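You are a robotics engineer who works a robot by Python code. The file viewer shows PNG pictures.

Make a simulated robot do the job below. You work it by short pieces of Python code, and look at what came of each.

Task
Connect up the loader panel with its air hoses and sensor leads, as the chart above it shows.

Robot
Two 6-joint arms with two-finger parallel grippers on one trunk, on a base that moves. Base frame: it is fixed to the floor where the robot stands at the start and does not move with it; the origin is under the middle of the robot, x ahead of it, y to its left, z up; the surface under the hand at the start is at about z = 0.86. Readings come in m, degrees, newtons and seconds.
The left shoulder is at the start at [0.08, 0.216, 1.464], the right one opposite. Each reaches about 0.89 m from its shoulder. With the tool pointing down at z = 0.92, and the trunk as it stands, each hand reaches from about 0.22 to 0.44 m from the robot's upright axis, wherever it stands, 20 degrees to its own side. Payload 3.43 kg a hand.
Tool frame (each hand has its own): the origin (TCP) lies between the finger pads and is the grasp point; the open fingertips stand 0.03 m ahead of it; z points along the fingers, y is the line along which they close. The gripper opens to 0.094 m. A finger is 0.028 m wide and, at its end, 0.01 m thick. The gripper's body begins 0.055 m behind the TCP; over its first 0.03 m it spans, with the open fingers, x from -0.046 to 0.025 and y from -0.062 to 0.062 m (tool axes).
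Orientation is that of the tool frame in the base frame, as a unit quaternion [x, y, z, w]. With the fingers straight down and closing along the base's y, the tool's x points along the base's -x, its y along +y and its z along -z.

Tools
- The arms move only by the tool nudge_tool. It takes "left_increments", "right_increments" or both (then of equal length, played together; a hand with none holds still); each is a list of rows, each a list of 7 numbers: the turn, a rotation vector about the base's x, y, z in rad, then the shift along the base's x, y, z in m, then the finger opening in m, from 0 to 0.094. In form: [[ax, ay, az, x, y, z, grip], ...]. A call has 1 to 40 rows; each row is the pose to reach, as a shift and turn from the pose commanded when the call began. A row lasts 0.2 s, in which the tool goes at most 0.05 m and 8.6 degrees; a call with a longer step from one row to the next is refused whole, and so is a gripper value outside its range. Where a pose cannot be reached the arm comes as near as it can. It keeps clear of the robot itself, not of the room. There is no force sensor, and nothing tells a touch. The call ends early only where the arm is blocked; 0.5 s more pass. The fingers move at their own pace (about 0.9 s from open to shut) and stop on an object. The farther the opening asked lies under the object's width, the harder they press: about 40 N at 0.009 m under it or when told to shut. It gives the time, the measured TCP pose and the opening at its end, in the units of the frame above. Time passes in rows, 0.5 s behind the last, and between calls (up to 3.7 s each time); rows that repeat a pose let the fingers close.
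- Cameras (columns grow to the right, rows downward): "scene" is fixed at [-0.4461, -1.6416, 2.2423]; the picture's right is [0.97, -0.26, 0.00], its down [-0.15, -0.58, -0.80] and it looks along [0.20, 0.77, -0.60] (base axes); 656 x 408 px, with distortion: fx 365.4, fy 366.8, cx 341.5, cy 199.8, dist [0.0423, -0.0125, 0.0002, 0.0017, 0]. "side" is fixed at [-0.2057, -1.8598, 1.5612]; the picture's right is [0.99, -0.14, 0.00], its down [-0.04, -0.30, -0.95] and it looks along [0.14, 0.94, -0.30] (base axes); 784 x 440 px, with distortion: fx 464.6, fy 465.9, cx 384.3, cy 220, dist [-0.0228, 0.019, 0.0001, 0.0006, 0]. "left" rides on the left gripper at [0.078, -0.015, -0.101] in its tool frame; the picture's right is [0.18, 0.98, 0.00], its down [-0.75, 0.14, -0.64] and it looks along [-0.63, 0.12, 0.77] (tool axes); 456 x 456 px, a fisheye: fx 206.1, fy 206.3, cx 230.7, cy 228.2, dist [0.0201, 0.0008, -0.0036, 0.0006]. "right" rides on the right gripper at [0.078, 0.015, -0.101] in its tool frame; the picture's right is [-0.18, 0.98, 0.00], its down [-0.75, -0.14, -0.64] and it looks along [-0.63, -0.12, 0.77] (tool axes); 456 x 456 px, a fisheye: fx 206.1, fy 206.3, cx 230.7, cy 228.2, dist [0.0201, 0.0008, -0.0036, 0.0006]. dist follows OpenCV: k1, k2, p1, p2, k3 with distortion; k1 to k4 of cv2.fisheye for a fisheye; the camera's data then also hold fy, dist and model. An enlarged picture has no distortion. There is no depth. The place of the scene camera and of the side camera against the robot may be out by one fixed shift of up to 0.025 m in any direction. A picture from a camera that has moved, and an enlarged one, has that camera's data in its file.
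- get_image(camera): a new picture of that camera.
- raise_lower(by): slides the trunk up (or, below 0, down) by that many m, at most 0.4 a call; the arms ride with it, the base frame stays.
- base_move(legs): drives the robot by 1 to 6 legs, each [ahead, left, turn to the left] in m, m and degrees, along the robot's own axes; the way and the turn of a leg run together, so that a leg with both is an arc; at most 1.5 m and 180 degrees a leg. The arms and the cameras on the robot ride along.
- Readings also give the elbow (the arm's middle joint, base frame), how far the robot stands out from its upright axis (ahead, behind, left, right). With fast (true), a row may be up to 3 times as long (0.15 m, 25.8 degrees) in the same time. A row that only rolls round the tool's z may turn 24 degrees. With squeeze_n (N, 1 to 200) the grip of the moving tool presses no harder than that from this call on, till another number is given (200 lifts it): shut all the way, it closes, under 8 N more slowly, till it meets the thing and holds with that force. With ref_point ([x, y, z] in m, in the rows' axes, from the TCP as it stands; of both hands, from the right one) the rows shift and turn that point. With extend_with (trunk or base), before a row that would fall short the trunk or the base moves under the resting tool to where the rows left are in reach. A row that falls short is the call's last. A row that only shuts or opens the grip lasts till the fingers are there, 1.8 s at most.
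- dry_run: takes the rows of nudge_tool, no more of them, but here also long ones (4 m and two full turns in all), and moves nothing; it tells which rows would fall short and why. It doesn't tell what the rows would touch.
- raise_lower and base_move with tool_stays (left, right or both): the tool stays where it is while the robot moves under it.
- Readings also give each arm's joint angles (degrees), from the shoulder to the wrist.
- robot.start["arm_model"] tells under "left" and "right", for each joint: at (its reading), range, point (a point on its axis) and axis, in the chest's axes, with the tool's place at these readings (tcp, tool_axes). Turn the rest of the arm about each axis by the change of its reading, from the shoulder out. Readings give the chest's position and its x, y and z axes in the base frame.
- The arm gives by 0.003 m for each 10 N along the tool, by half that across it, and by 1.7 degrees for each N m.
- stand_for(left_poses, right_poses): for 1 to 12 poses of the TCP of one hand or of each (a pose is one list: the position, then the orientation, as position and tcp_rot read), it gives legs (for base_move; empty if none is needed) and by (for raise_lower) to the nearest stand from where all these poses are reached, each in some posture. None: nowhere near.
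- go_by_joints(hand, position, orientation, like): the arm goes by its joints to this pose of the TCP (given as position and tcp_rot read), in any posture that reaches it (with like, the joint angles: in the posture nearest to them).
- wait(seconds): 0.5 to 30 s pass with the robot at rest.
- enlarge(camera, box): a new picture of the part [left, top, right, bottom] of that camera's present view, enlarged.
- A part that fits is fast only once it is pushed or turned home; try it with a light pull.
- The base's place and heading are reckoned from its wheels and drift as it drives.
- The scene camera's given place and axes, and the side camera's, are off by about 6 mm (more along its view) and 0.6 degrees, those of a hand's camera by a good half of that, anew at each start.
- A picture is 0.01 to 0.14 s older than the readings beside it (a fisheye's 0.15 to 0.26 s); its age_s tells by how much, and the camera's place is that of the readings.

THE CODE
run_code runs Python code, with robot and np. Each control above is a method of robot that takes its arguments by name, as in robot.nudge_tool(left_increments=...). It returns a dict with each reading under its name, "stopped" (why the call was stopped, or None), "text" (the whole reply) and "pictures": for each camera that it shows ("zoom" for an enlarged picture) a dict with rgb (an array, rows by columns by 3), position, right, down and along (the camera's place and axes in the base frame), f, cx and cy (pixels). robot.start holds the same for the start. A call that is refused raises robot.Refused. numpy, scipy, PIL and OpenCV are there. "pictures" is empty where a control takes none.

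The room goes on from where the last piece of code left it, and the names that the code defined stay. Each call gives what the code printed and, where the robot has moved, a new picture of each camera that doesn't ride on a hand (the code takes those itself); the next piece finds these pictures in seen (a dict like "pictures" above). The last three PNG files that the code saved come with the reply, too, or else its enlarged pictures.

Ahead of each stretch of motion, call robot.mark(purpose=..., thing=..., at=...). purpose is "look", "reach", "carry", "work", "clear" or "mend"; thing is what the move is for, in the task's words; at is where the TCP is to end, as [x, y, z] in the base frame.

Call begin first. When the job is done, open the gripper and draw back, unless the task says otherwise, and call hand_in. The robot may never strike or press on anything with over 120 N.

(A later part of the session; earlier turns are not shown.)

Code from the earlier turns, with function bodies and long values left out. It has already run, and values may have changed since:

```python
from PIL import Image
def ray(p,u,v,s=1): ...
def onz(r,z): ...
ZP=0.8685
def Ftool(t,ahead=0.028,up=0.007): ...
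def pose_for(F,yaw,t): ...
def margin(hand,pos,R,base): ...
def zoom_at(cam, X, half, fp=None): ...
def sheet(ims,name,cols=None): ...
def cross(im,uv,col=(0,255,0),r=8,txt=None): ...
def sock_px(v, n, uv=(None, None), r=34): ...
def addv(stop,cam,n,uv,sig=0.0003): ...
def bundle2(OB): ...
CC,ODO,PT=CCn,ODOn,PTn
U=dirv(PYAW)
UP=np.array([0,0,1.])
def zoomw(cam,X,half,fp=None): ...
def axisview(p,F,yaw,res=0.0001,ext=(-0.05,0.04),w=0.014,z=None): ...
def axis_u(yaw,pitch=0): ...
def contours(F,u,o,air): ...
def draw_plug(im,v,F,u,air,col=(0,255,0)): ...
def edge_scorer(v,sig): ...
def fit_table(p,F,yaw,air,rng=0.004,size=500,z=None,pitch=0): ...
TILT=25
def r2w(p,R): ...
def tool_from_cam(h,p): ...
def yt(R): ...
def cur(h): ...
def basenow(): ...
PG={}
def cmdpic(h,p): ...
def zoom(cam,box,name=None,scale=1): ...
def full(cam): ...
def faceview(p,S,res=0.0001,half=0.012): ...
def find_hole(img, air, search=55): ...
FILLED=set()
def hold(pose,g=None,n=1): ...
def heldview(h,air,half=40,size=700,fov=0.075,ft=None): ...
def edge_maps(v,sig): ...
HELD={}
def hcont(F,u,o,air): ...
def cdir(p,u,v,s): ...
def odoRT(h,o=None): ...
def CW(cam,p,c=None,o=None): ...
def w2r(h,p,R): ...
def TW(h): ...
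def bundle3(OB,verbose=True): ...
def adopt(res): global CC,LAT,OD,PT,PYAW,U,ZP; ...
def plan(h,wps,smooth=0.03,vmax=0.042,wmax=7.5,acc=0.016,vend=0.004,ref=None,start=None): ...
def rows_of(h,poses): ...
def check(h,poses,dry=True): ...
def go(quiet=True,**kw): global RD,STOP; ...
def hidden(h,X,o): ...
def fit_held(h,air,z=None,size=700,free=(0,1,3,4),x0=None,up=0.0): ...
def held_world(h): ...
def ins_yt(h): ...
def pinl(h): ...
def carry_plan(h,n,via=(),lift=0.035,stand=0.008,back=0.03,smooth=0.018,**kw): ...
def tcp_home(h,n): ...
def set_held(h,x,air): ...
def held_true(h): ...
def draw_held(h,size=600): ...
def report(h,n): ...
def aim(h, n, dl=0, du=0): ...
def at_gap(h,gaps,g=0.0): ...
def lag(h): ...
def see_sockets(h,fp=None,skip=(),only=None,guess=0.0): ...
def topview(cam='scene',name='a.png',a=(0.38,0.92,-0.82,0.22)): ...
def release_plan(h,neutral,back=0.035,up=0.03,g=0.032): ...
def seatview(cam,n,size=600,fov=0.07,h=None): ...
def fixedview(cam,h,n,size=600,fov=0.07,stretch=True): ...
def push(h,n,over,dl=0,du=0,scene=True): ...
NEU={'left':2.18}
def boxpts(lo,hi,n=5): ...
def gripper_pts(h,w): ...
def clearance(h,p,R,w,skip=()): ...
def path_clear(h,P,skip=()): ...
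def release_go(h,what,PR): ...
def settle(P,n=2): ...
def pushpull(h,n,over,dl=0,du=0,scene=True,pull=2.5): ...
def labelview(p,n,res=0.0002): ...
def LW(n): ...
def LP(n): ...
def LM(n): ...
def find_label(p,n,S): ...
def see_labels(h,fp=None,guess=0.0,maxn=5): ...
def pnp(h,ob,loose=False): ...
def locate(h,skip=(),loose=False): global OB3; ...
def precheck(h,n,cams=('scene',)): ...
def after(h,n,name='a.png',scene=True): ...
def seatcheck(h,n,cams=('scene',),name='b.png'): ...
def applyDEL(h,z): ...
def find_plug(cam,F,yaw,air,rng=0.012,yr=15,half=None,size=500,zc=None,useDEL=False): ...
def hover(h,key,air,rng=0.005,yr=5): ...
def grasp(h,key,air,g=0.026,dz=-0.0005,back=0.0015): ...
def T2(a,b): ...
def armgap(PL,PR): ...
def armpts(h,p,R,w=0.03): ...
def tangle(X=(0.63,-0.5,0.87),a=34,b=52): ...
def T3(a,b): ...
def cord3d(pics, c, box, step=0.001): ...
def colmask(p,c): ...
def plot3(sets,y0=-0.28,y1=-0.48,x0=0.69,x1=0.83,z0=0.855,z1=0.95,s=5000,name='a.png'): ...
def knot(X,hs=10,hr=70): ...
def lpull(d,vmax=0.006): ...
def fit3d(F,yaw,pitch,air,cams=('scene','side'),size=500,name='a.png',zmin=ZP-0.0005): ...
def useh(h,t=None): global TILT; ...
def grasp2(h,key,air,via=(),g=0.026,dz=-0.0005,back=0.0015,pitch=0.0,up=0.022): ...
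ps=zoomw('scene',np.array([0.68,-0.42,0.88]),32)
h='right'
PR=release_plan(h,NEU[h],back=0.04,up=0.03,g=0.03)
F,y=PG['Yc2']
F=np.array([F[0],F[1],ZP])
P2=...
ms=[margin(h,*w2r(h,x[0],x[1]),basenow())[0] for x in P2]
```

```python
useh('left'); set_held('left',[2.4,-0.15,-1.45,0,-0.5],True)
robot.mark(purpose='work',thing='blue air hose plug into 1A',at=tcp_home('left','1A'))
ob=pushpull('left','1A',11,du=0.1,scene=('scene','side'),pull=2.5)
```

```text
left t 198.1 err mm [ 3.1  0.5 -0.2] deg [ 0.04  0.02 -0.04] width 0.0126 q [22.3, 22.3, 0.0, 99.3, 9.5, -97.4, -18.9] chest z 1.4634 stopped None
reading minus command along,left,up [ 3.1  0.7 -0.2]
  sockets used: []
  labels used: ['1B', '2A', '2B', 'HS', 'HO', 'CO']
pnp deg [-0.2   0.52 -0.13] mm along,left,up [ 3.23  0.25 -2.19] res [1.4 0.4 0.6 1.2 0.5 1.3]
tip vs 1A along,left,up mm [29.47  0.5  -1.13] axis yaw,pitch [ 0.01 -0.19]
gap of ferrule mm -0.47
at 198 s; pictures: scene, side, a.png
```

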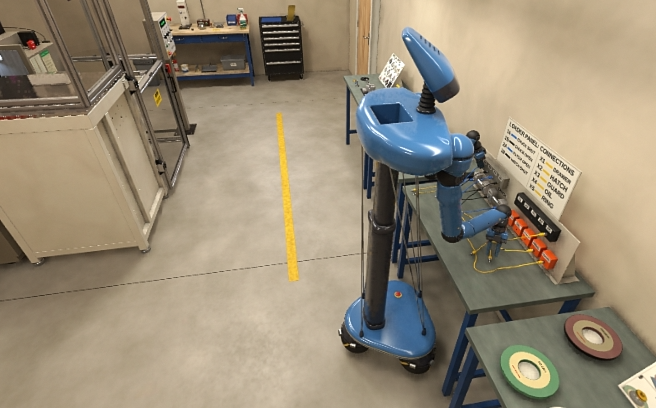

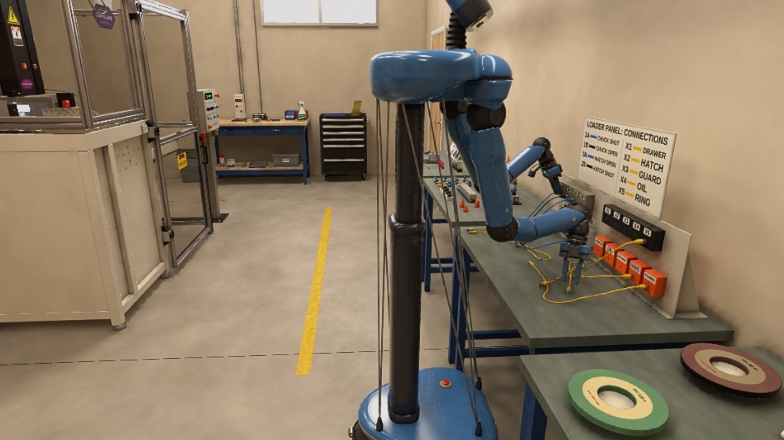

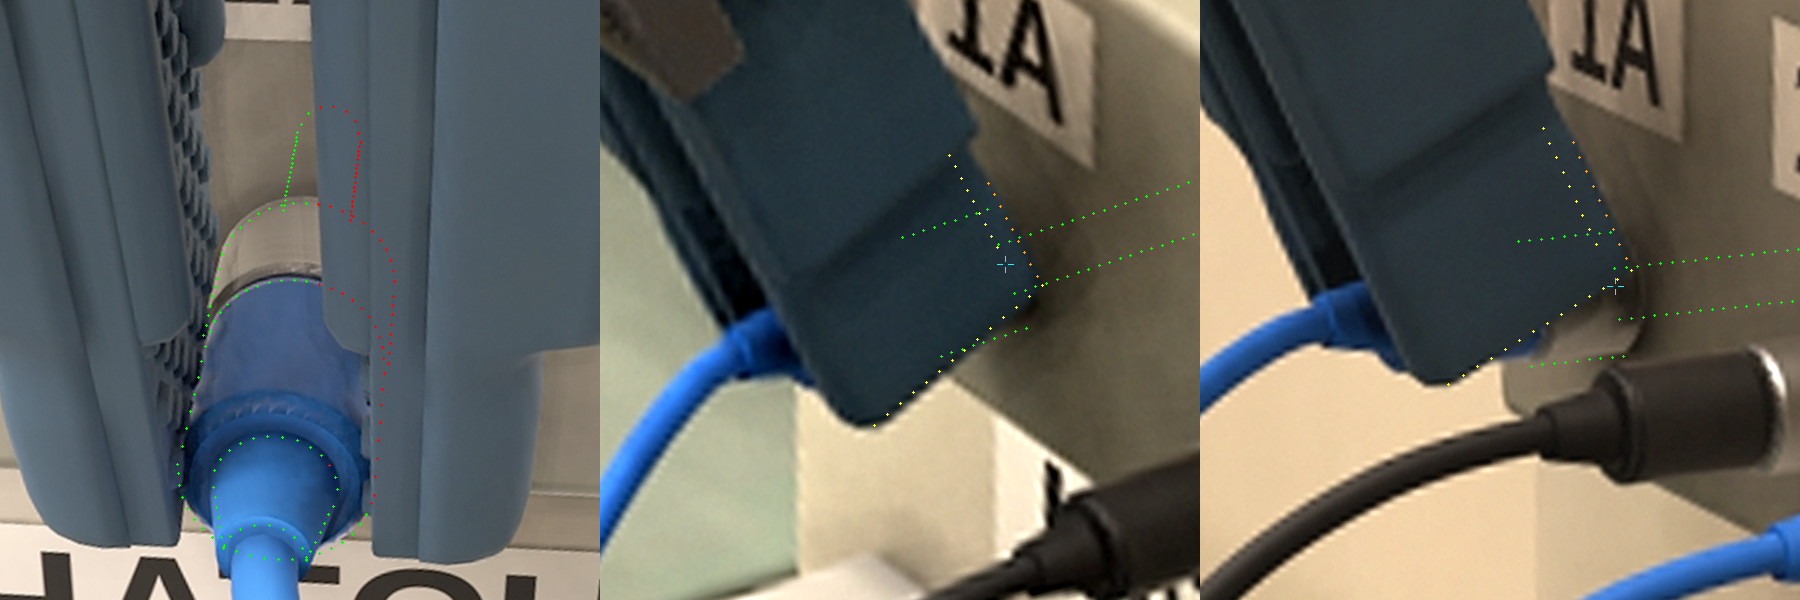

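```python
FILLED.add('1A')
Image.fromarray(zoomw('scene',np.array([0.64,-0.05,0.87]),26)['rgb']).resize((1312,824),Image.LANCZOS).save('a.png')
Image.fromarray(zoomw('side',np.array([0.64,-0.05,0.89]),32)['rgb']).resize((1568,886),Image.LANCZOS).save('b.png')
Image.fromarray(np.rot90(full('left')['rgb'],2)).resize((900,900),Image.LANCZOS).save('c.png')
```

```text
at 198 s; pictures: a.png, b.png, c.png
```

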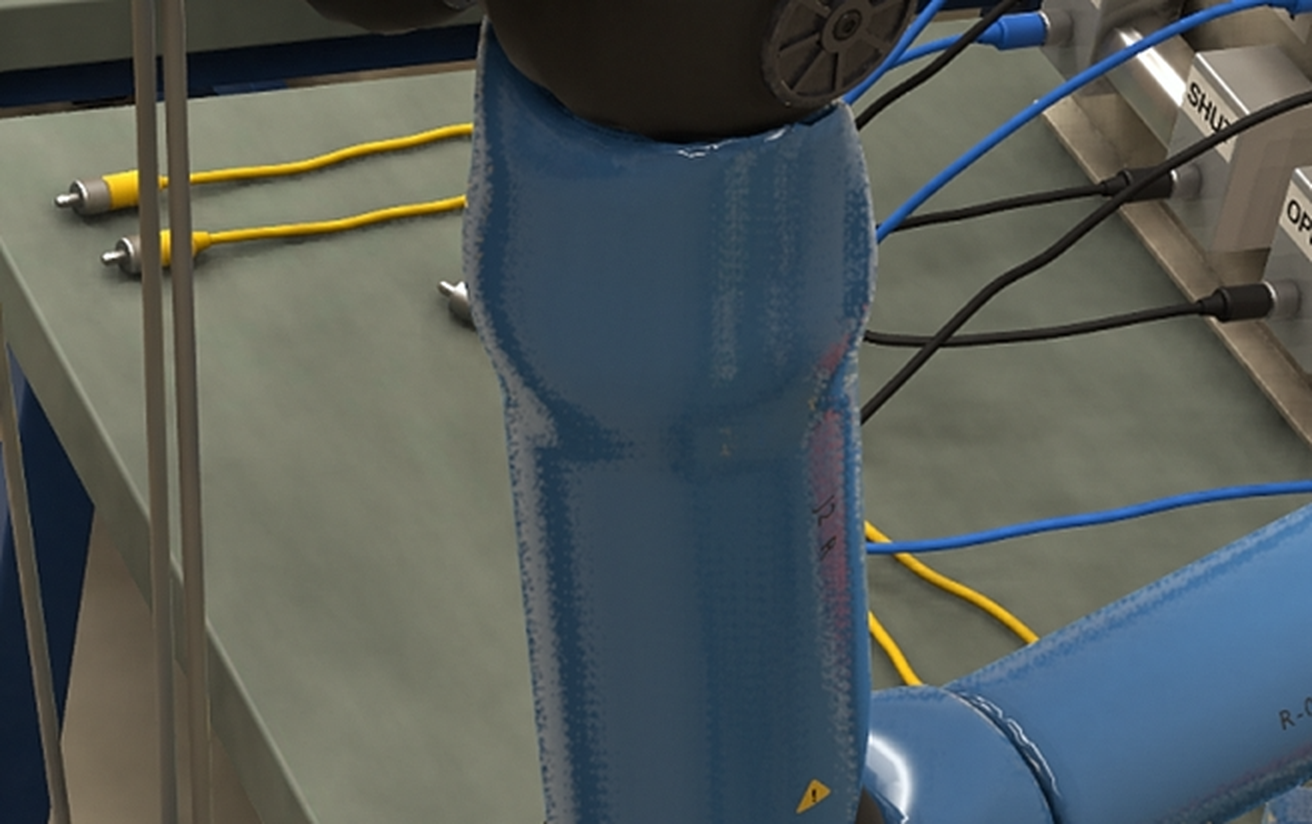

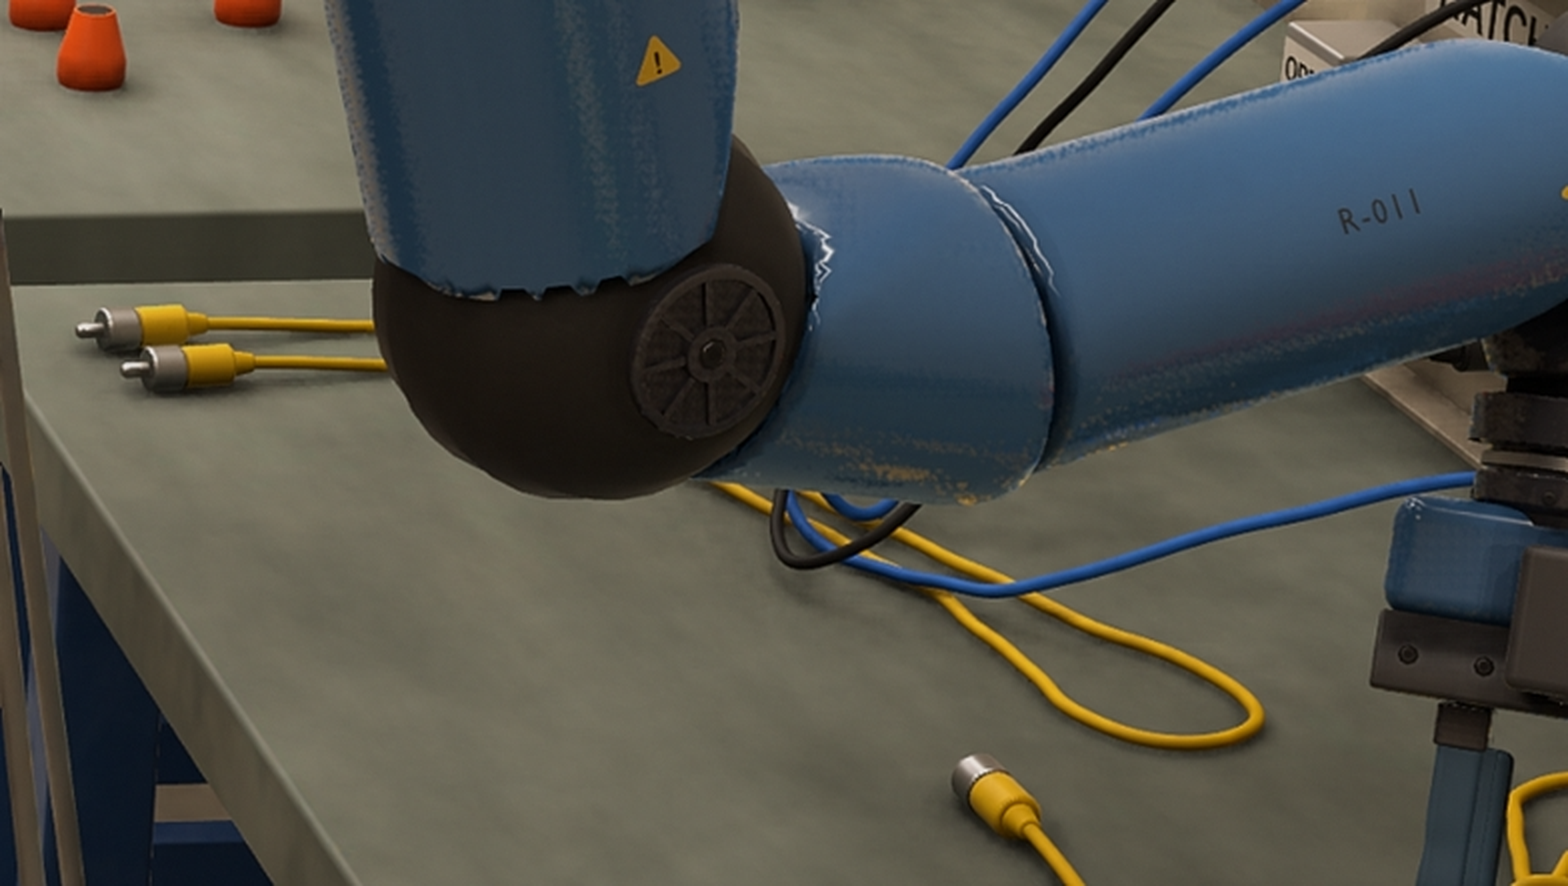

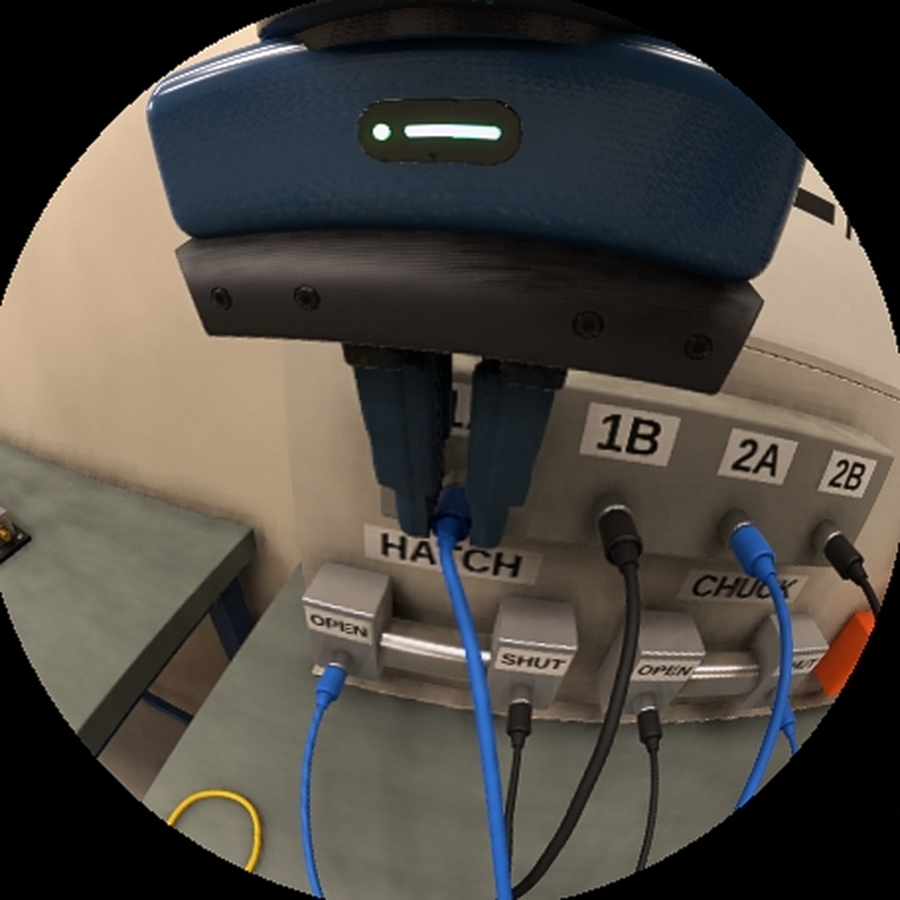

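```python
h='left'; useh(h)
a=at_gap(h,[NEU[h]]); PL=a+hold(a[0],0.03); y,t=yt(a[0][1]); Fh=a[0][0]+a[0][1]@Ftool(TILT)
PL=PL+plan(h,[(Fh-U*0.04+UP*0.025,y,t,0.03),((0.745,0.065,1.075),25,27,0.03)],start=PL[-1],acc=0.012,smooth=0.015)
assert check(h,PL); path_clear(h,PL,skip=('1A',))
release_go(h,'blue air hose plug in 1A',PL)
sheet([seatview('side','1A',500),seatview('scene','1A',500)],'b.png')
useh('right'); hover('right','Yc2',False)
```

```text
left 11 rows; least joint margin 10.5 at row 4 [  24.   17.    0.  112.    9. -105.  -16.]
every row is in reach
clear mm: {'up': (np.float64(5.1), 1), '1B': (np.float64(24.6), 1)}
left t 201.2 err mm [-0.9 -0.3  0.3] deg [-0.15 -0.05 -0.38] width 0.0304 q [25.8, 6.4, 0.0, 123.5, -1.3, -103.0, 2.5] chest z 1.4643 stopped None
  sockets used: []
  labels used: []
no landmarks seen
right plug [ 0.6234 -0.5309  0.8666] -124.4
moved by [0.5 0.9 0. ] -0.0
at 201 s; pictures: scene, side, b.png, a.png
```

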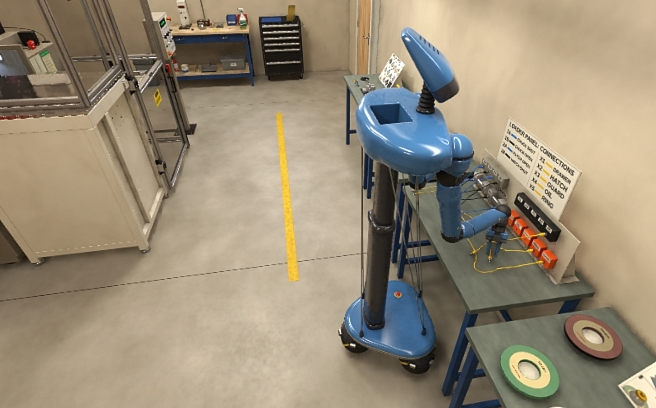

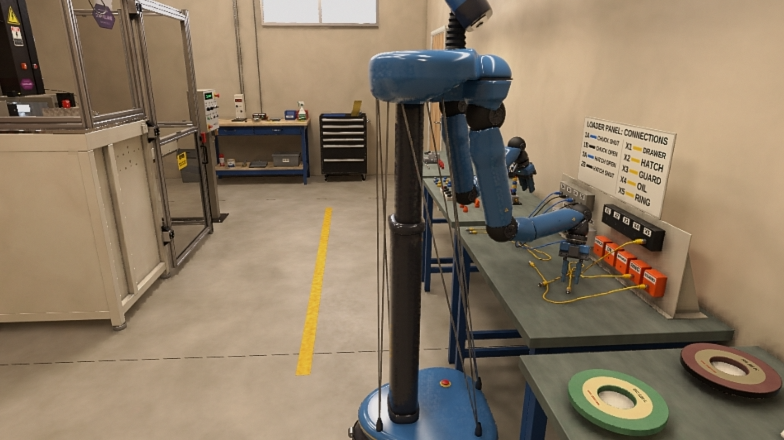

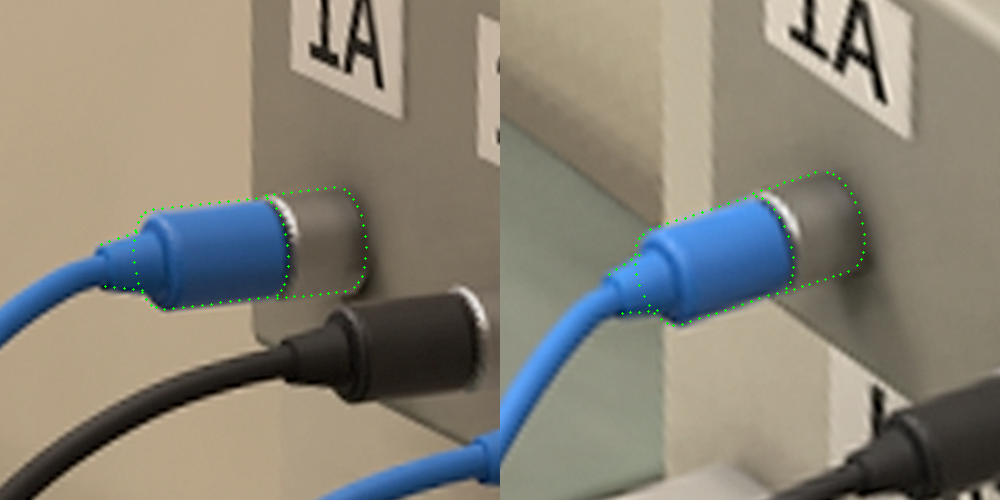

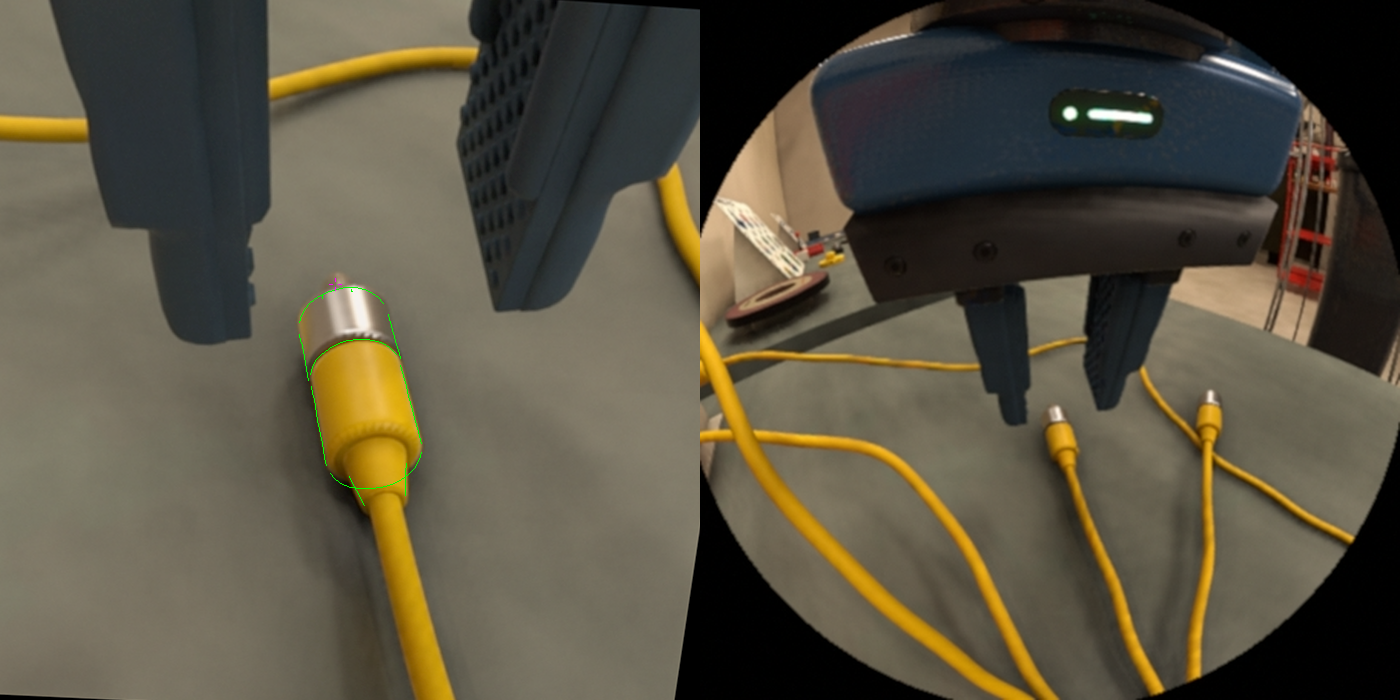

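```python
useh('right',25)
robot.mark(purpose='reach',thing='sensor lead plug (for DRAWER)',at=pose_for(*PG['Yc2'],25)[0].tolist())
grasp('right','Yc2',False,g=0.03,dz=-0.0006,back=0.001)
```

```text
right t 203.1 err mm [0.3 1.6 0.9] deg [-0.09  0.06  0.06] width 0.0122 q [-19.2, 10.5, 0.0, 79.8, -17.0, -109.1, 136.4] chest z 1.4643 stopped None
  sockets used: []
  labels used: []
no landmarks seen
up by landmarks 0.6
held right along,left,up mm, yaw,pitch deg [1.96 0.1  0.1  1.29 3.56] score 2.585
held right along,left,up mm, yaw,pitch deg [1.77 0.14 0.1  0.   0.6 ] score 2.432
at 203 s; pictures: scene, side, a.png
```

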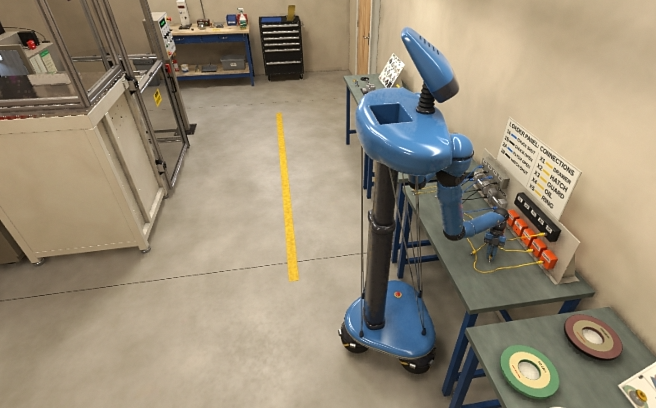

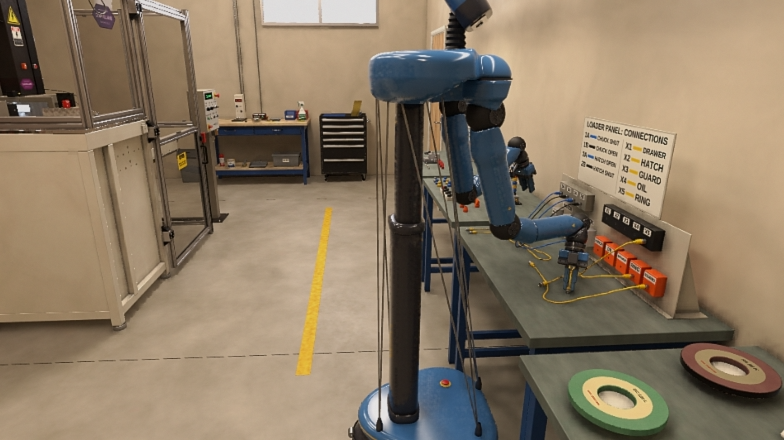

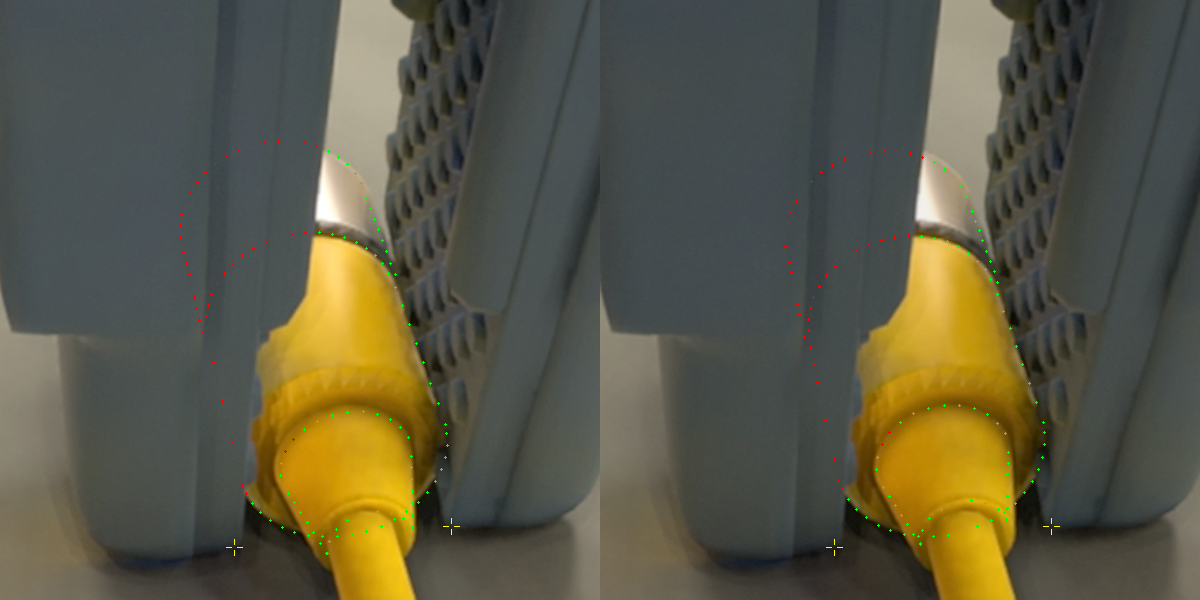

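```python
h='right'; useh(h); set_held(h,[1.7,-0.1,0,0,0.6],False); F,u=held_world(h)
P=settle(plan(h,[(F+0.015*u+[0,0,0.02],-120,23,0.0),((0.575,-0.62,0.905),-105,21,0.0),((0.565,-0.69,0.93),-80,22,0.0)],smooth=0.015,vmax=0.028,acc=0.009,ref=HELD[h][0]),2)
assert check(h,P)
robot.mark(purpose='carry',thing='sensor lead plug to DRAWER',at=tcp_home(h,'DRAWER'))
go(right=P)
tangle((0.63,-0.50,0.88),32,46)
```

```text
right 13 rows; least joint margin 4.6 at row 2 [ -16.    3.    0.   94.   19. -110. -123.]
every row is in reach
right t 205.8 err mm [ 1.1  0.6 -0.3] deg [ 0.05  0.19 -0.01] width 0.0122 q [5.0, -13.3, 0.0, 118.1, -20.8, -97.0, 66.9] chest z 1.4643 stopped None
at 206 s; pictures: scene, side, a.png, b.png
```

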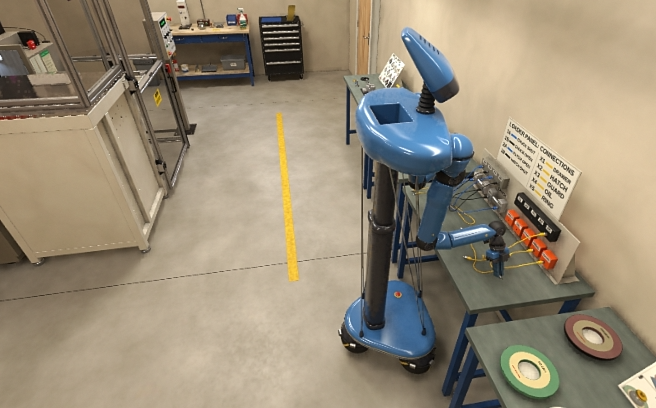

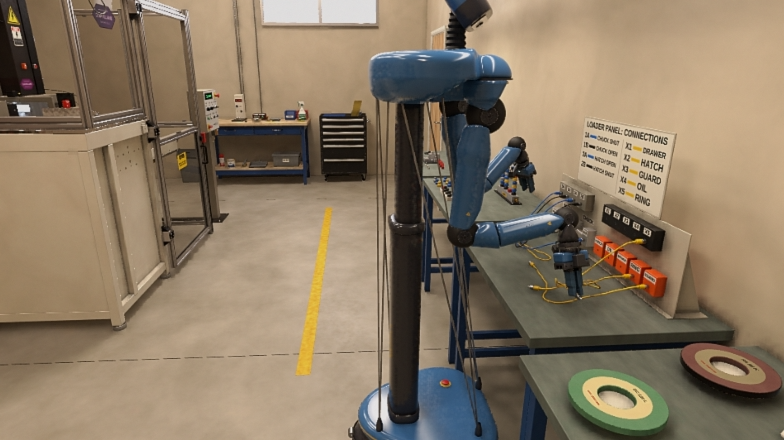

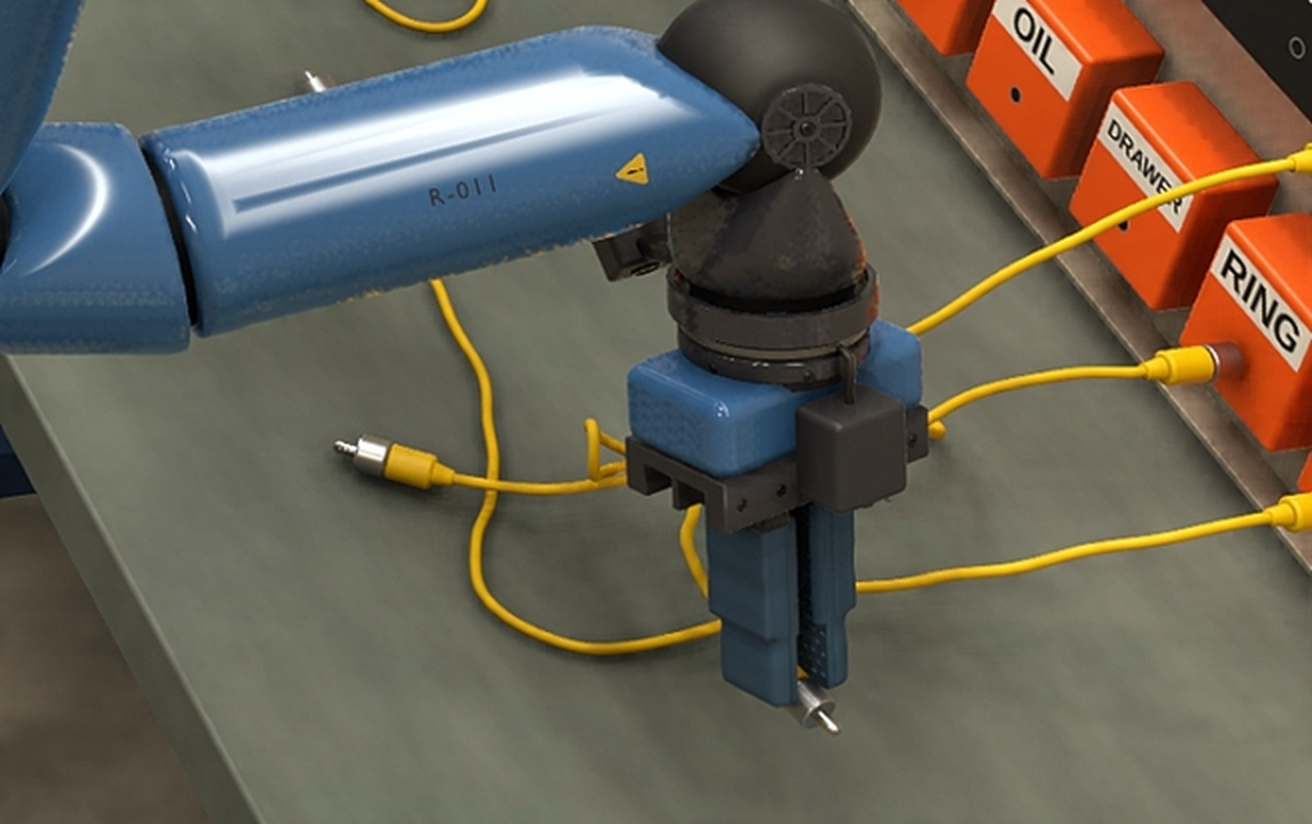

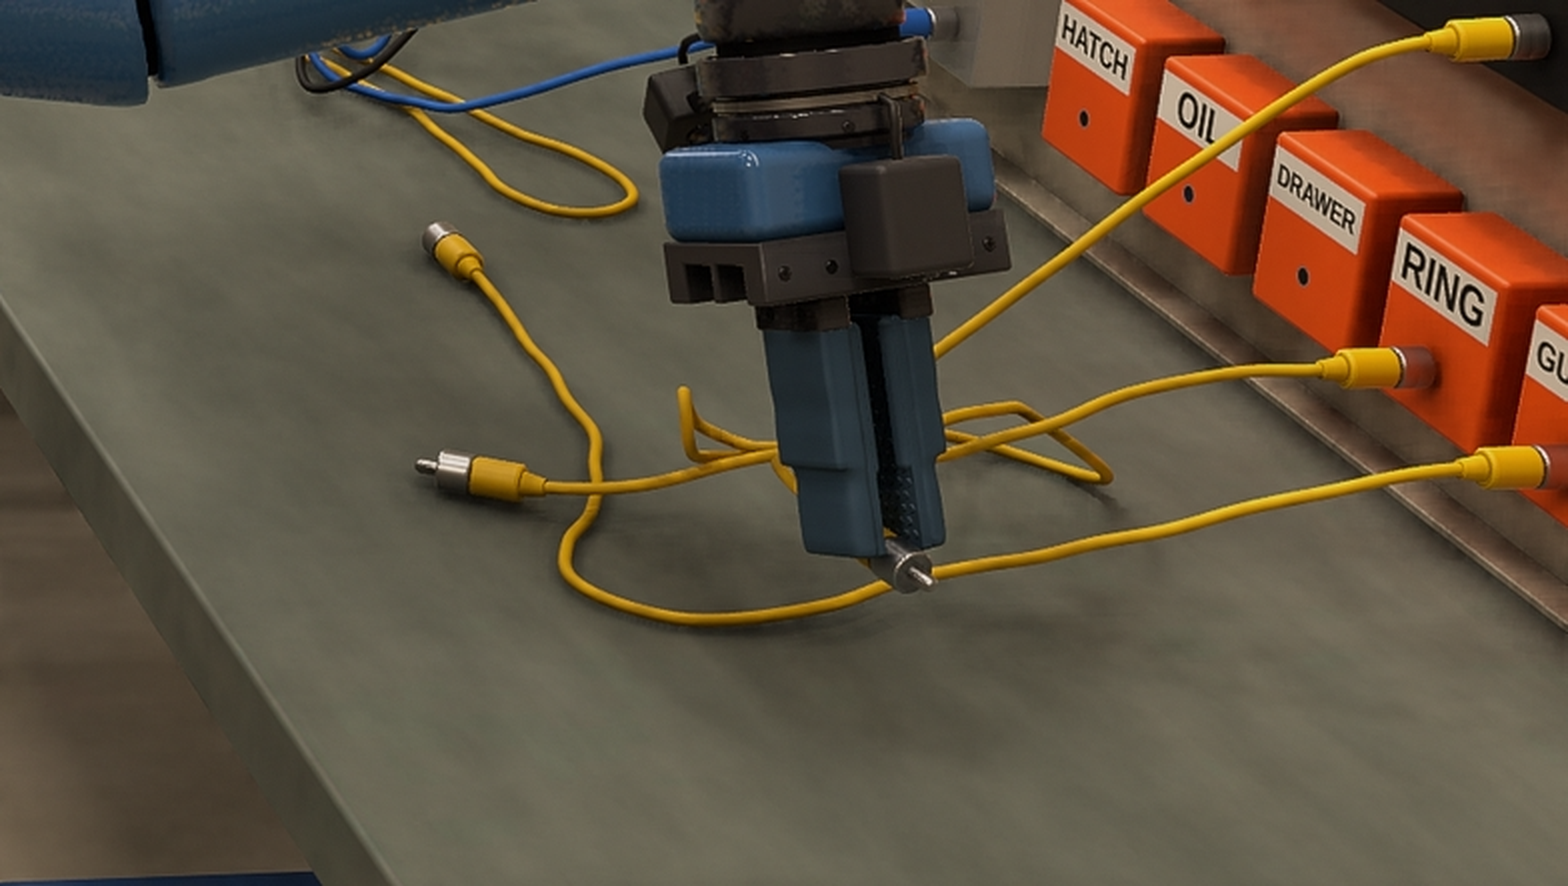

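```python
P=settle(carry_plan(h,'DRAWER',via=[((0.595,-0.58,0.99),-42,25),((0.665,-0.49,0.98),-12,25)],lift=0.012,back=0.045,smooth=0.022,acc=0.011,vend=0.002),2)
assert check(h,P); path_clear(h,P); armgap([TW('left')],P)
go(right=P)
precheck(h,'DRAWER',('scene','side'))
Image.fromarray(zoomw('side',np.array((0.66,-0.50,0.92)),46)['rgb']).resize((1568,886),Image.LANCZOS).save('b.png')
```

```text
right 20 rows; least joint margin 16.0 at row 6 [-14. -18.   0. 131.  20. -97. -47.]
every row is in reach
clear mm: {'low': (np.float64(21.3), 17)}
least gap between arms mm 296 at row 9
right t 210.0 err mm [ 1.6 -0.5  0.7] deg [-0.07  0.14 -0.16] width 0.0121 q [-12.9, 11.9, 0.0, 89.7, -5.5, -77.9, 13.0] chest z 1.4643 stopped None
reading minus command along,left,up [ 1.6 -0.4  0.7]
  sockets used: ['X1', 'HATCH', 'OIL']
  labels used: ['OIL', 'RING', 'HATCH']
pnp deg [-0.07 -0.03  0.11] mm along,left,up [1.1  0.15 0.35] res [0.6 0.6 0.2 0.4 1.  0.3]
tip vs DRAWER along,left,up mm [-6.89  0.2   0.38] axis yaw,pitch [0.11 0.03]
at 210 s; pictures: scene, side, a.png, b.png
```

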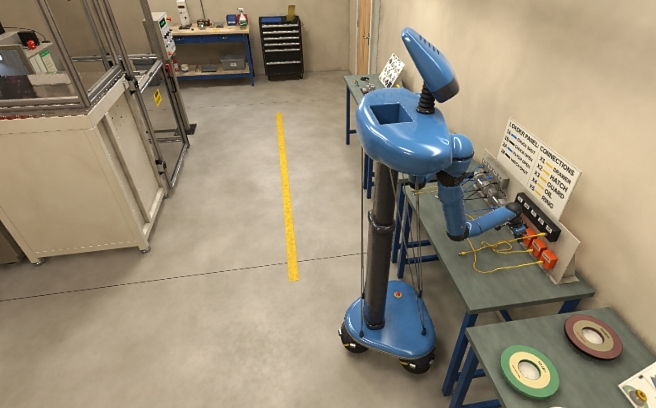

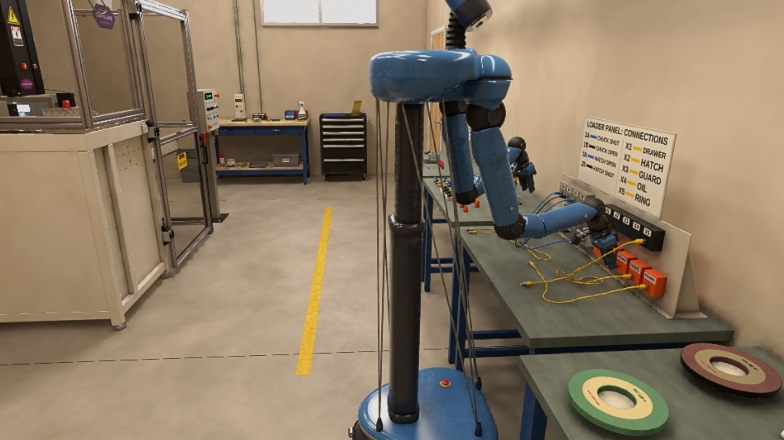

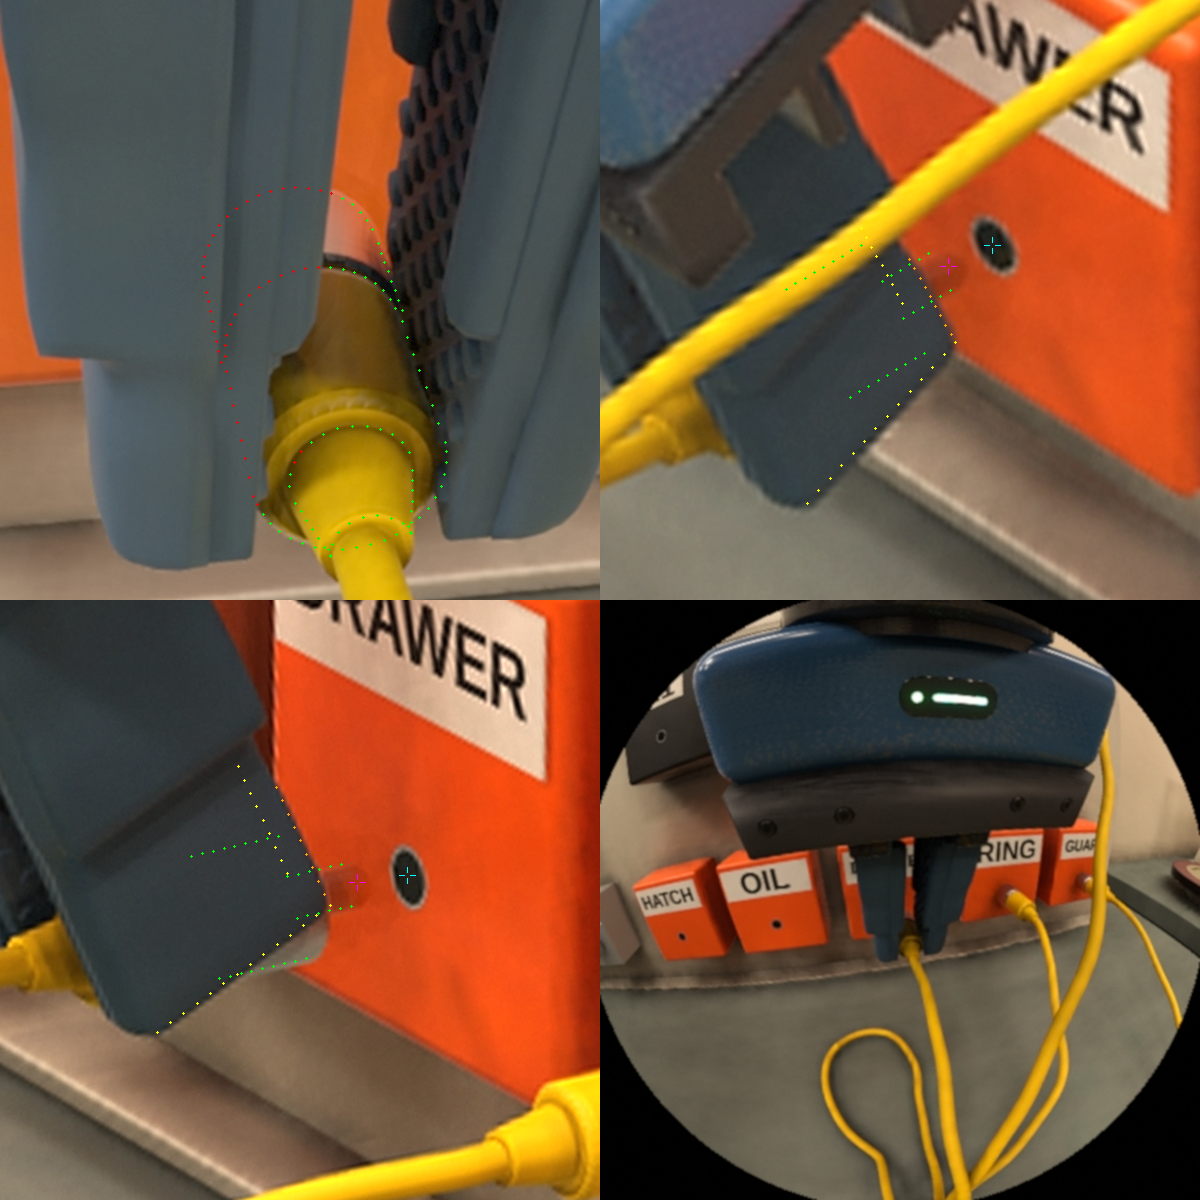

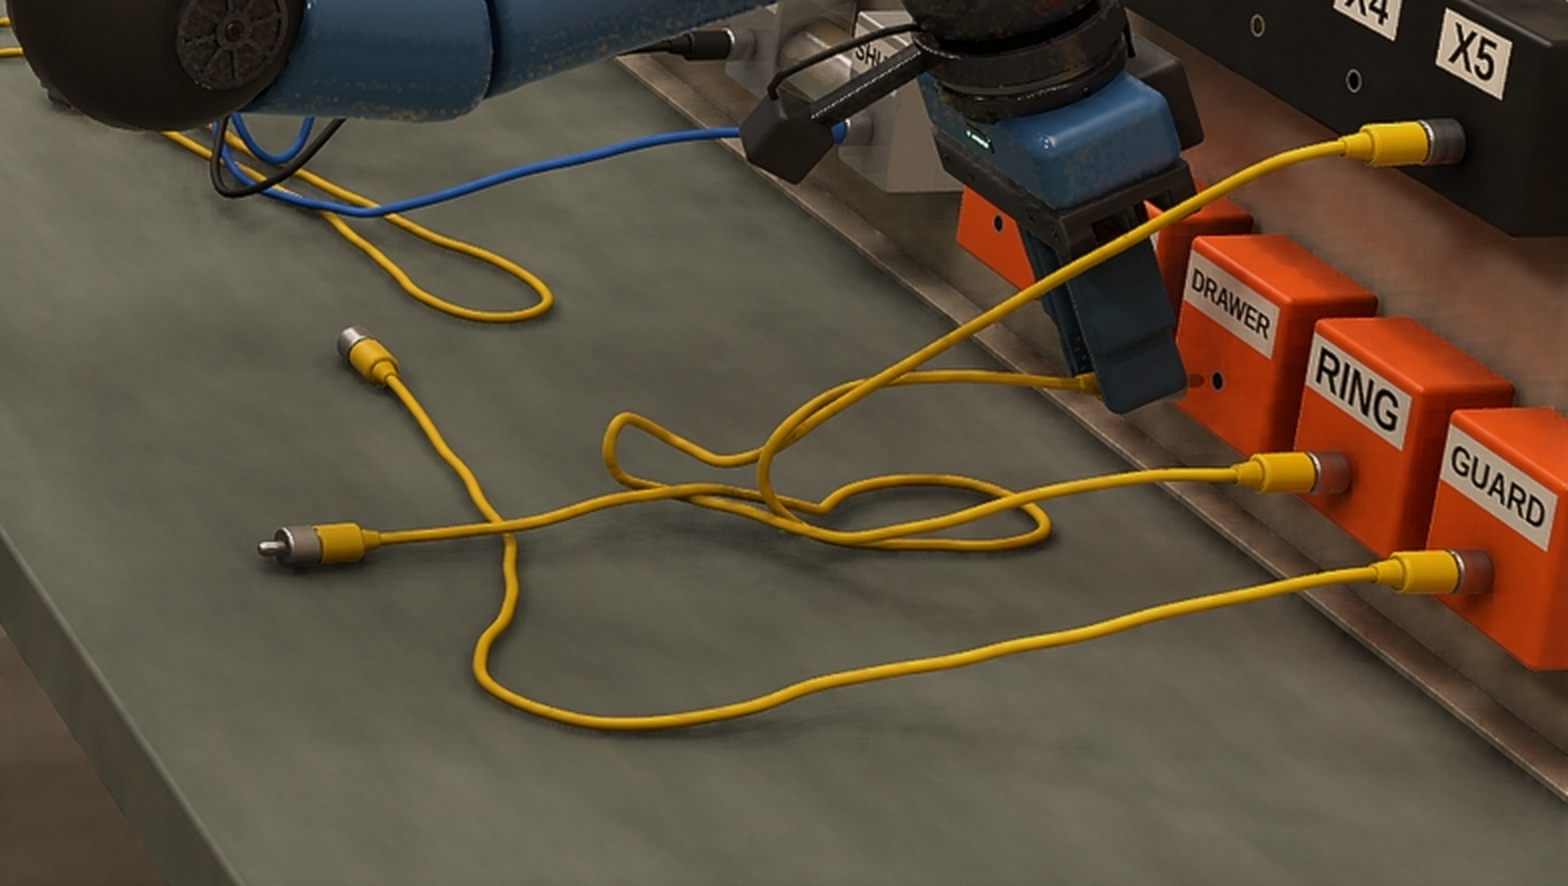

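```python
robot.mark(purpose='work',thing='sensor lead plug into DRAWER',at=tcp_home('right','DRAWER'))
ob=pushpull('right','DRAWER',6.5,du=0.4,scene=('scene','side'),pull=1.8)
```

```text
right t 213.2 err mm [ 1.7 -0.4  1. ] deg [-0.07 -0.   -0.04] width 0.0122 q [-12.5, 14.2, 0.0, 86.5, -5.4, -76.9, 12.7] chest z 1.4631 stopped None
reading minus command along,left,up [ 1.8 -0.3  1. ]
  sockets used: ['HATCH', 'OIL']
  labels used: ['OIL', 'RING', 'HATCH', 'GUARD']
pnp deg [-0.16  0.01  0.  ] mm along,left,up [0.87 0.39 0.77] res [0.3 0.2 0.2 0.1 0.2 0.2]
tip vs DRAWER along,left,up mm [8.07 0.09 0.79] axis yaw,pitch [-0.11 -0.03]
gap of ferrule mm 0.93
at 213 s; pictures: scene, side, a.png
```

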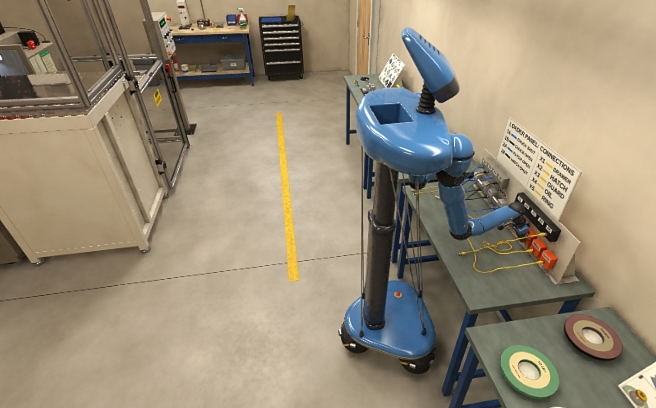

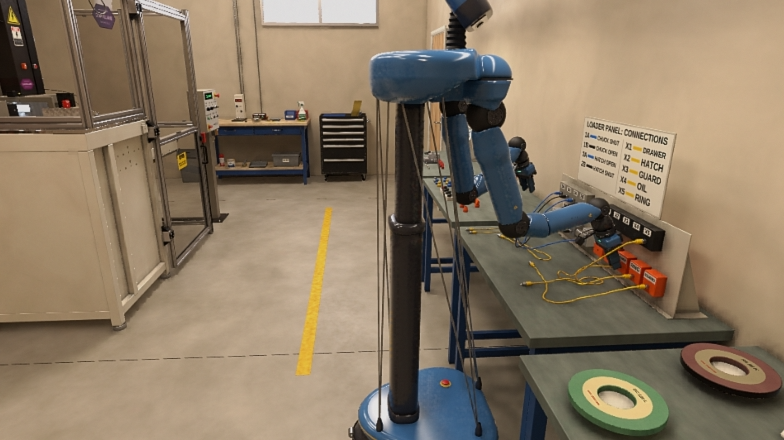

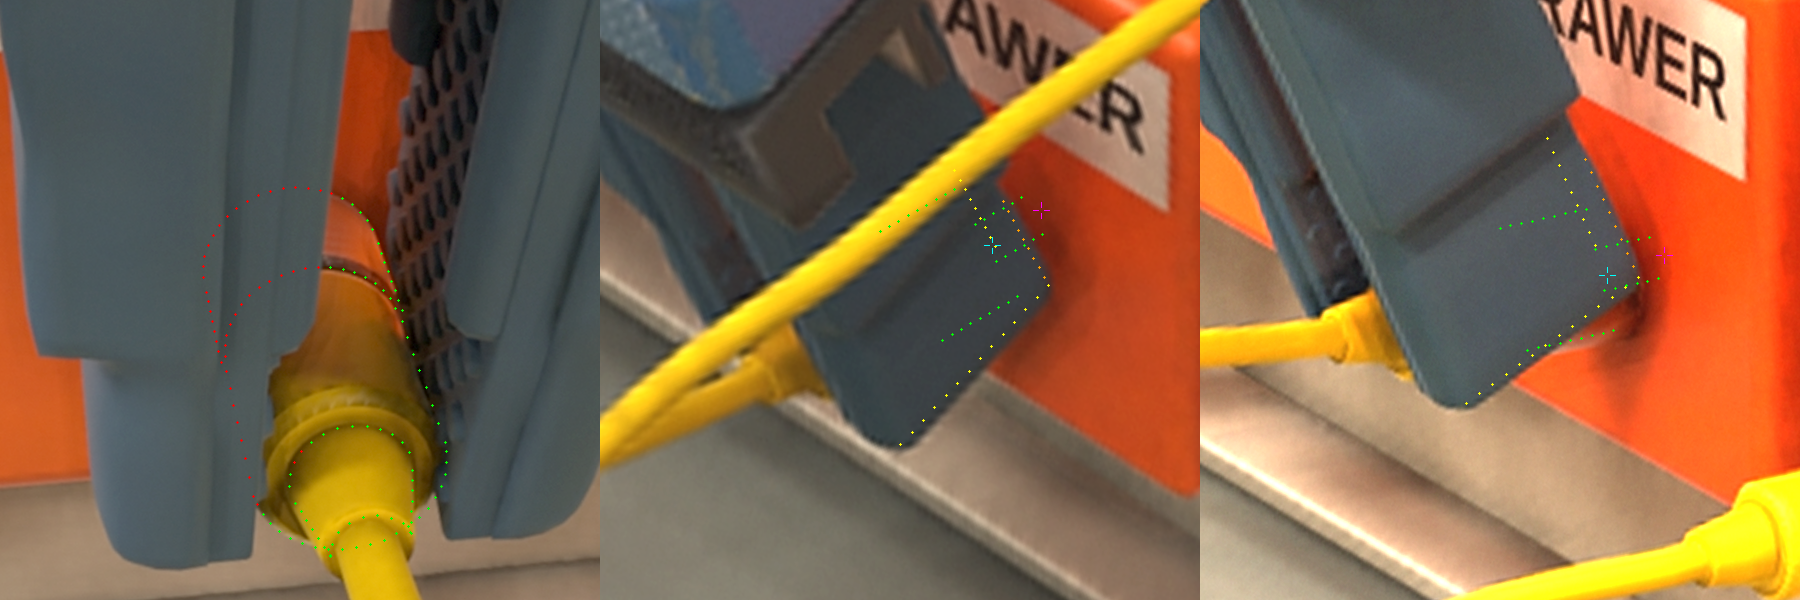

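```python
z0=zoomw('side',PT['DRAWER']-0.015*U,8)
go(right=at_gap('right',[NEU['right']+3.3]*3))
ob=after('right','DRAWER',scene=('scene','side'))
z1=zoomw('side',PT['DRAWER']-0.015*U,8)
sheet([Image.fromarray(z['rgb']).resize((880,500),Image.LANCZOS) for z in (z0,z1)],'b.png')
```

```text
right t 213.8 err mm [ 3.1 -0.6  0.8] deg [-0.11 -0.36  0.07] width 0.0122 q [-12.4, 13.9, 0.0, 86.9, -5.4, -76.6, 12.6] chest z 1.4642 stopped None
reading minus command along,left,up [ 3.2 -0.4  0.8]
  sockets used: ['HATCH', 'OIL']
  labels used: ['OIL', 'RING', 'HATCH', 'GUARD']
pnp deg [-0.15 -0.02 -0.01] mm along,left,up [2.28 0.39 0.72] res [0.3 0.4 0.3 0.1 0.3 0.2]
tip vs DRAWER along,left,up mm [8.   0.08 0.75] axis yaw,pitch [-0.13 -0.  ]
gap of ferrule mm 1.0
at 214 s; pictures: scene, side, a.png, b.png
```

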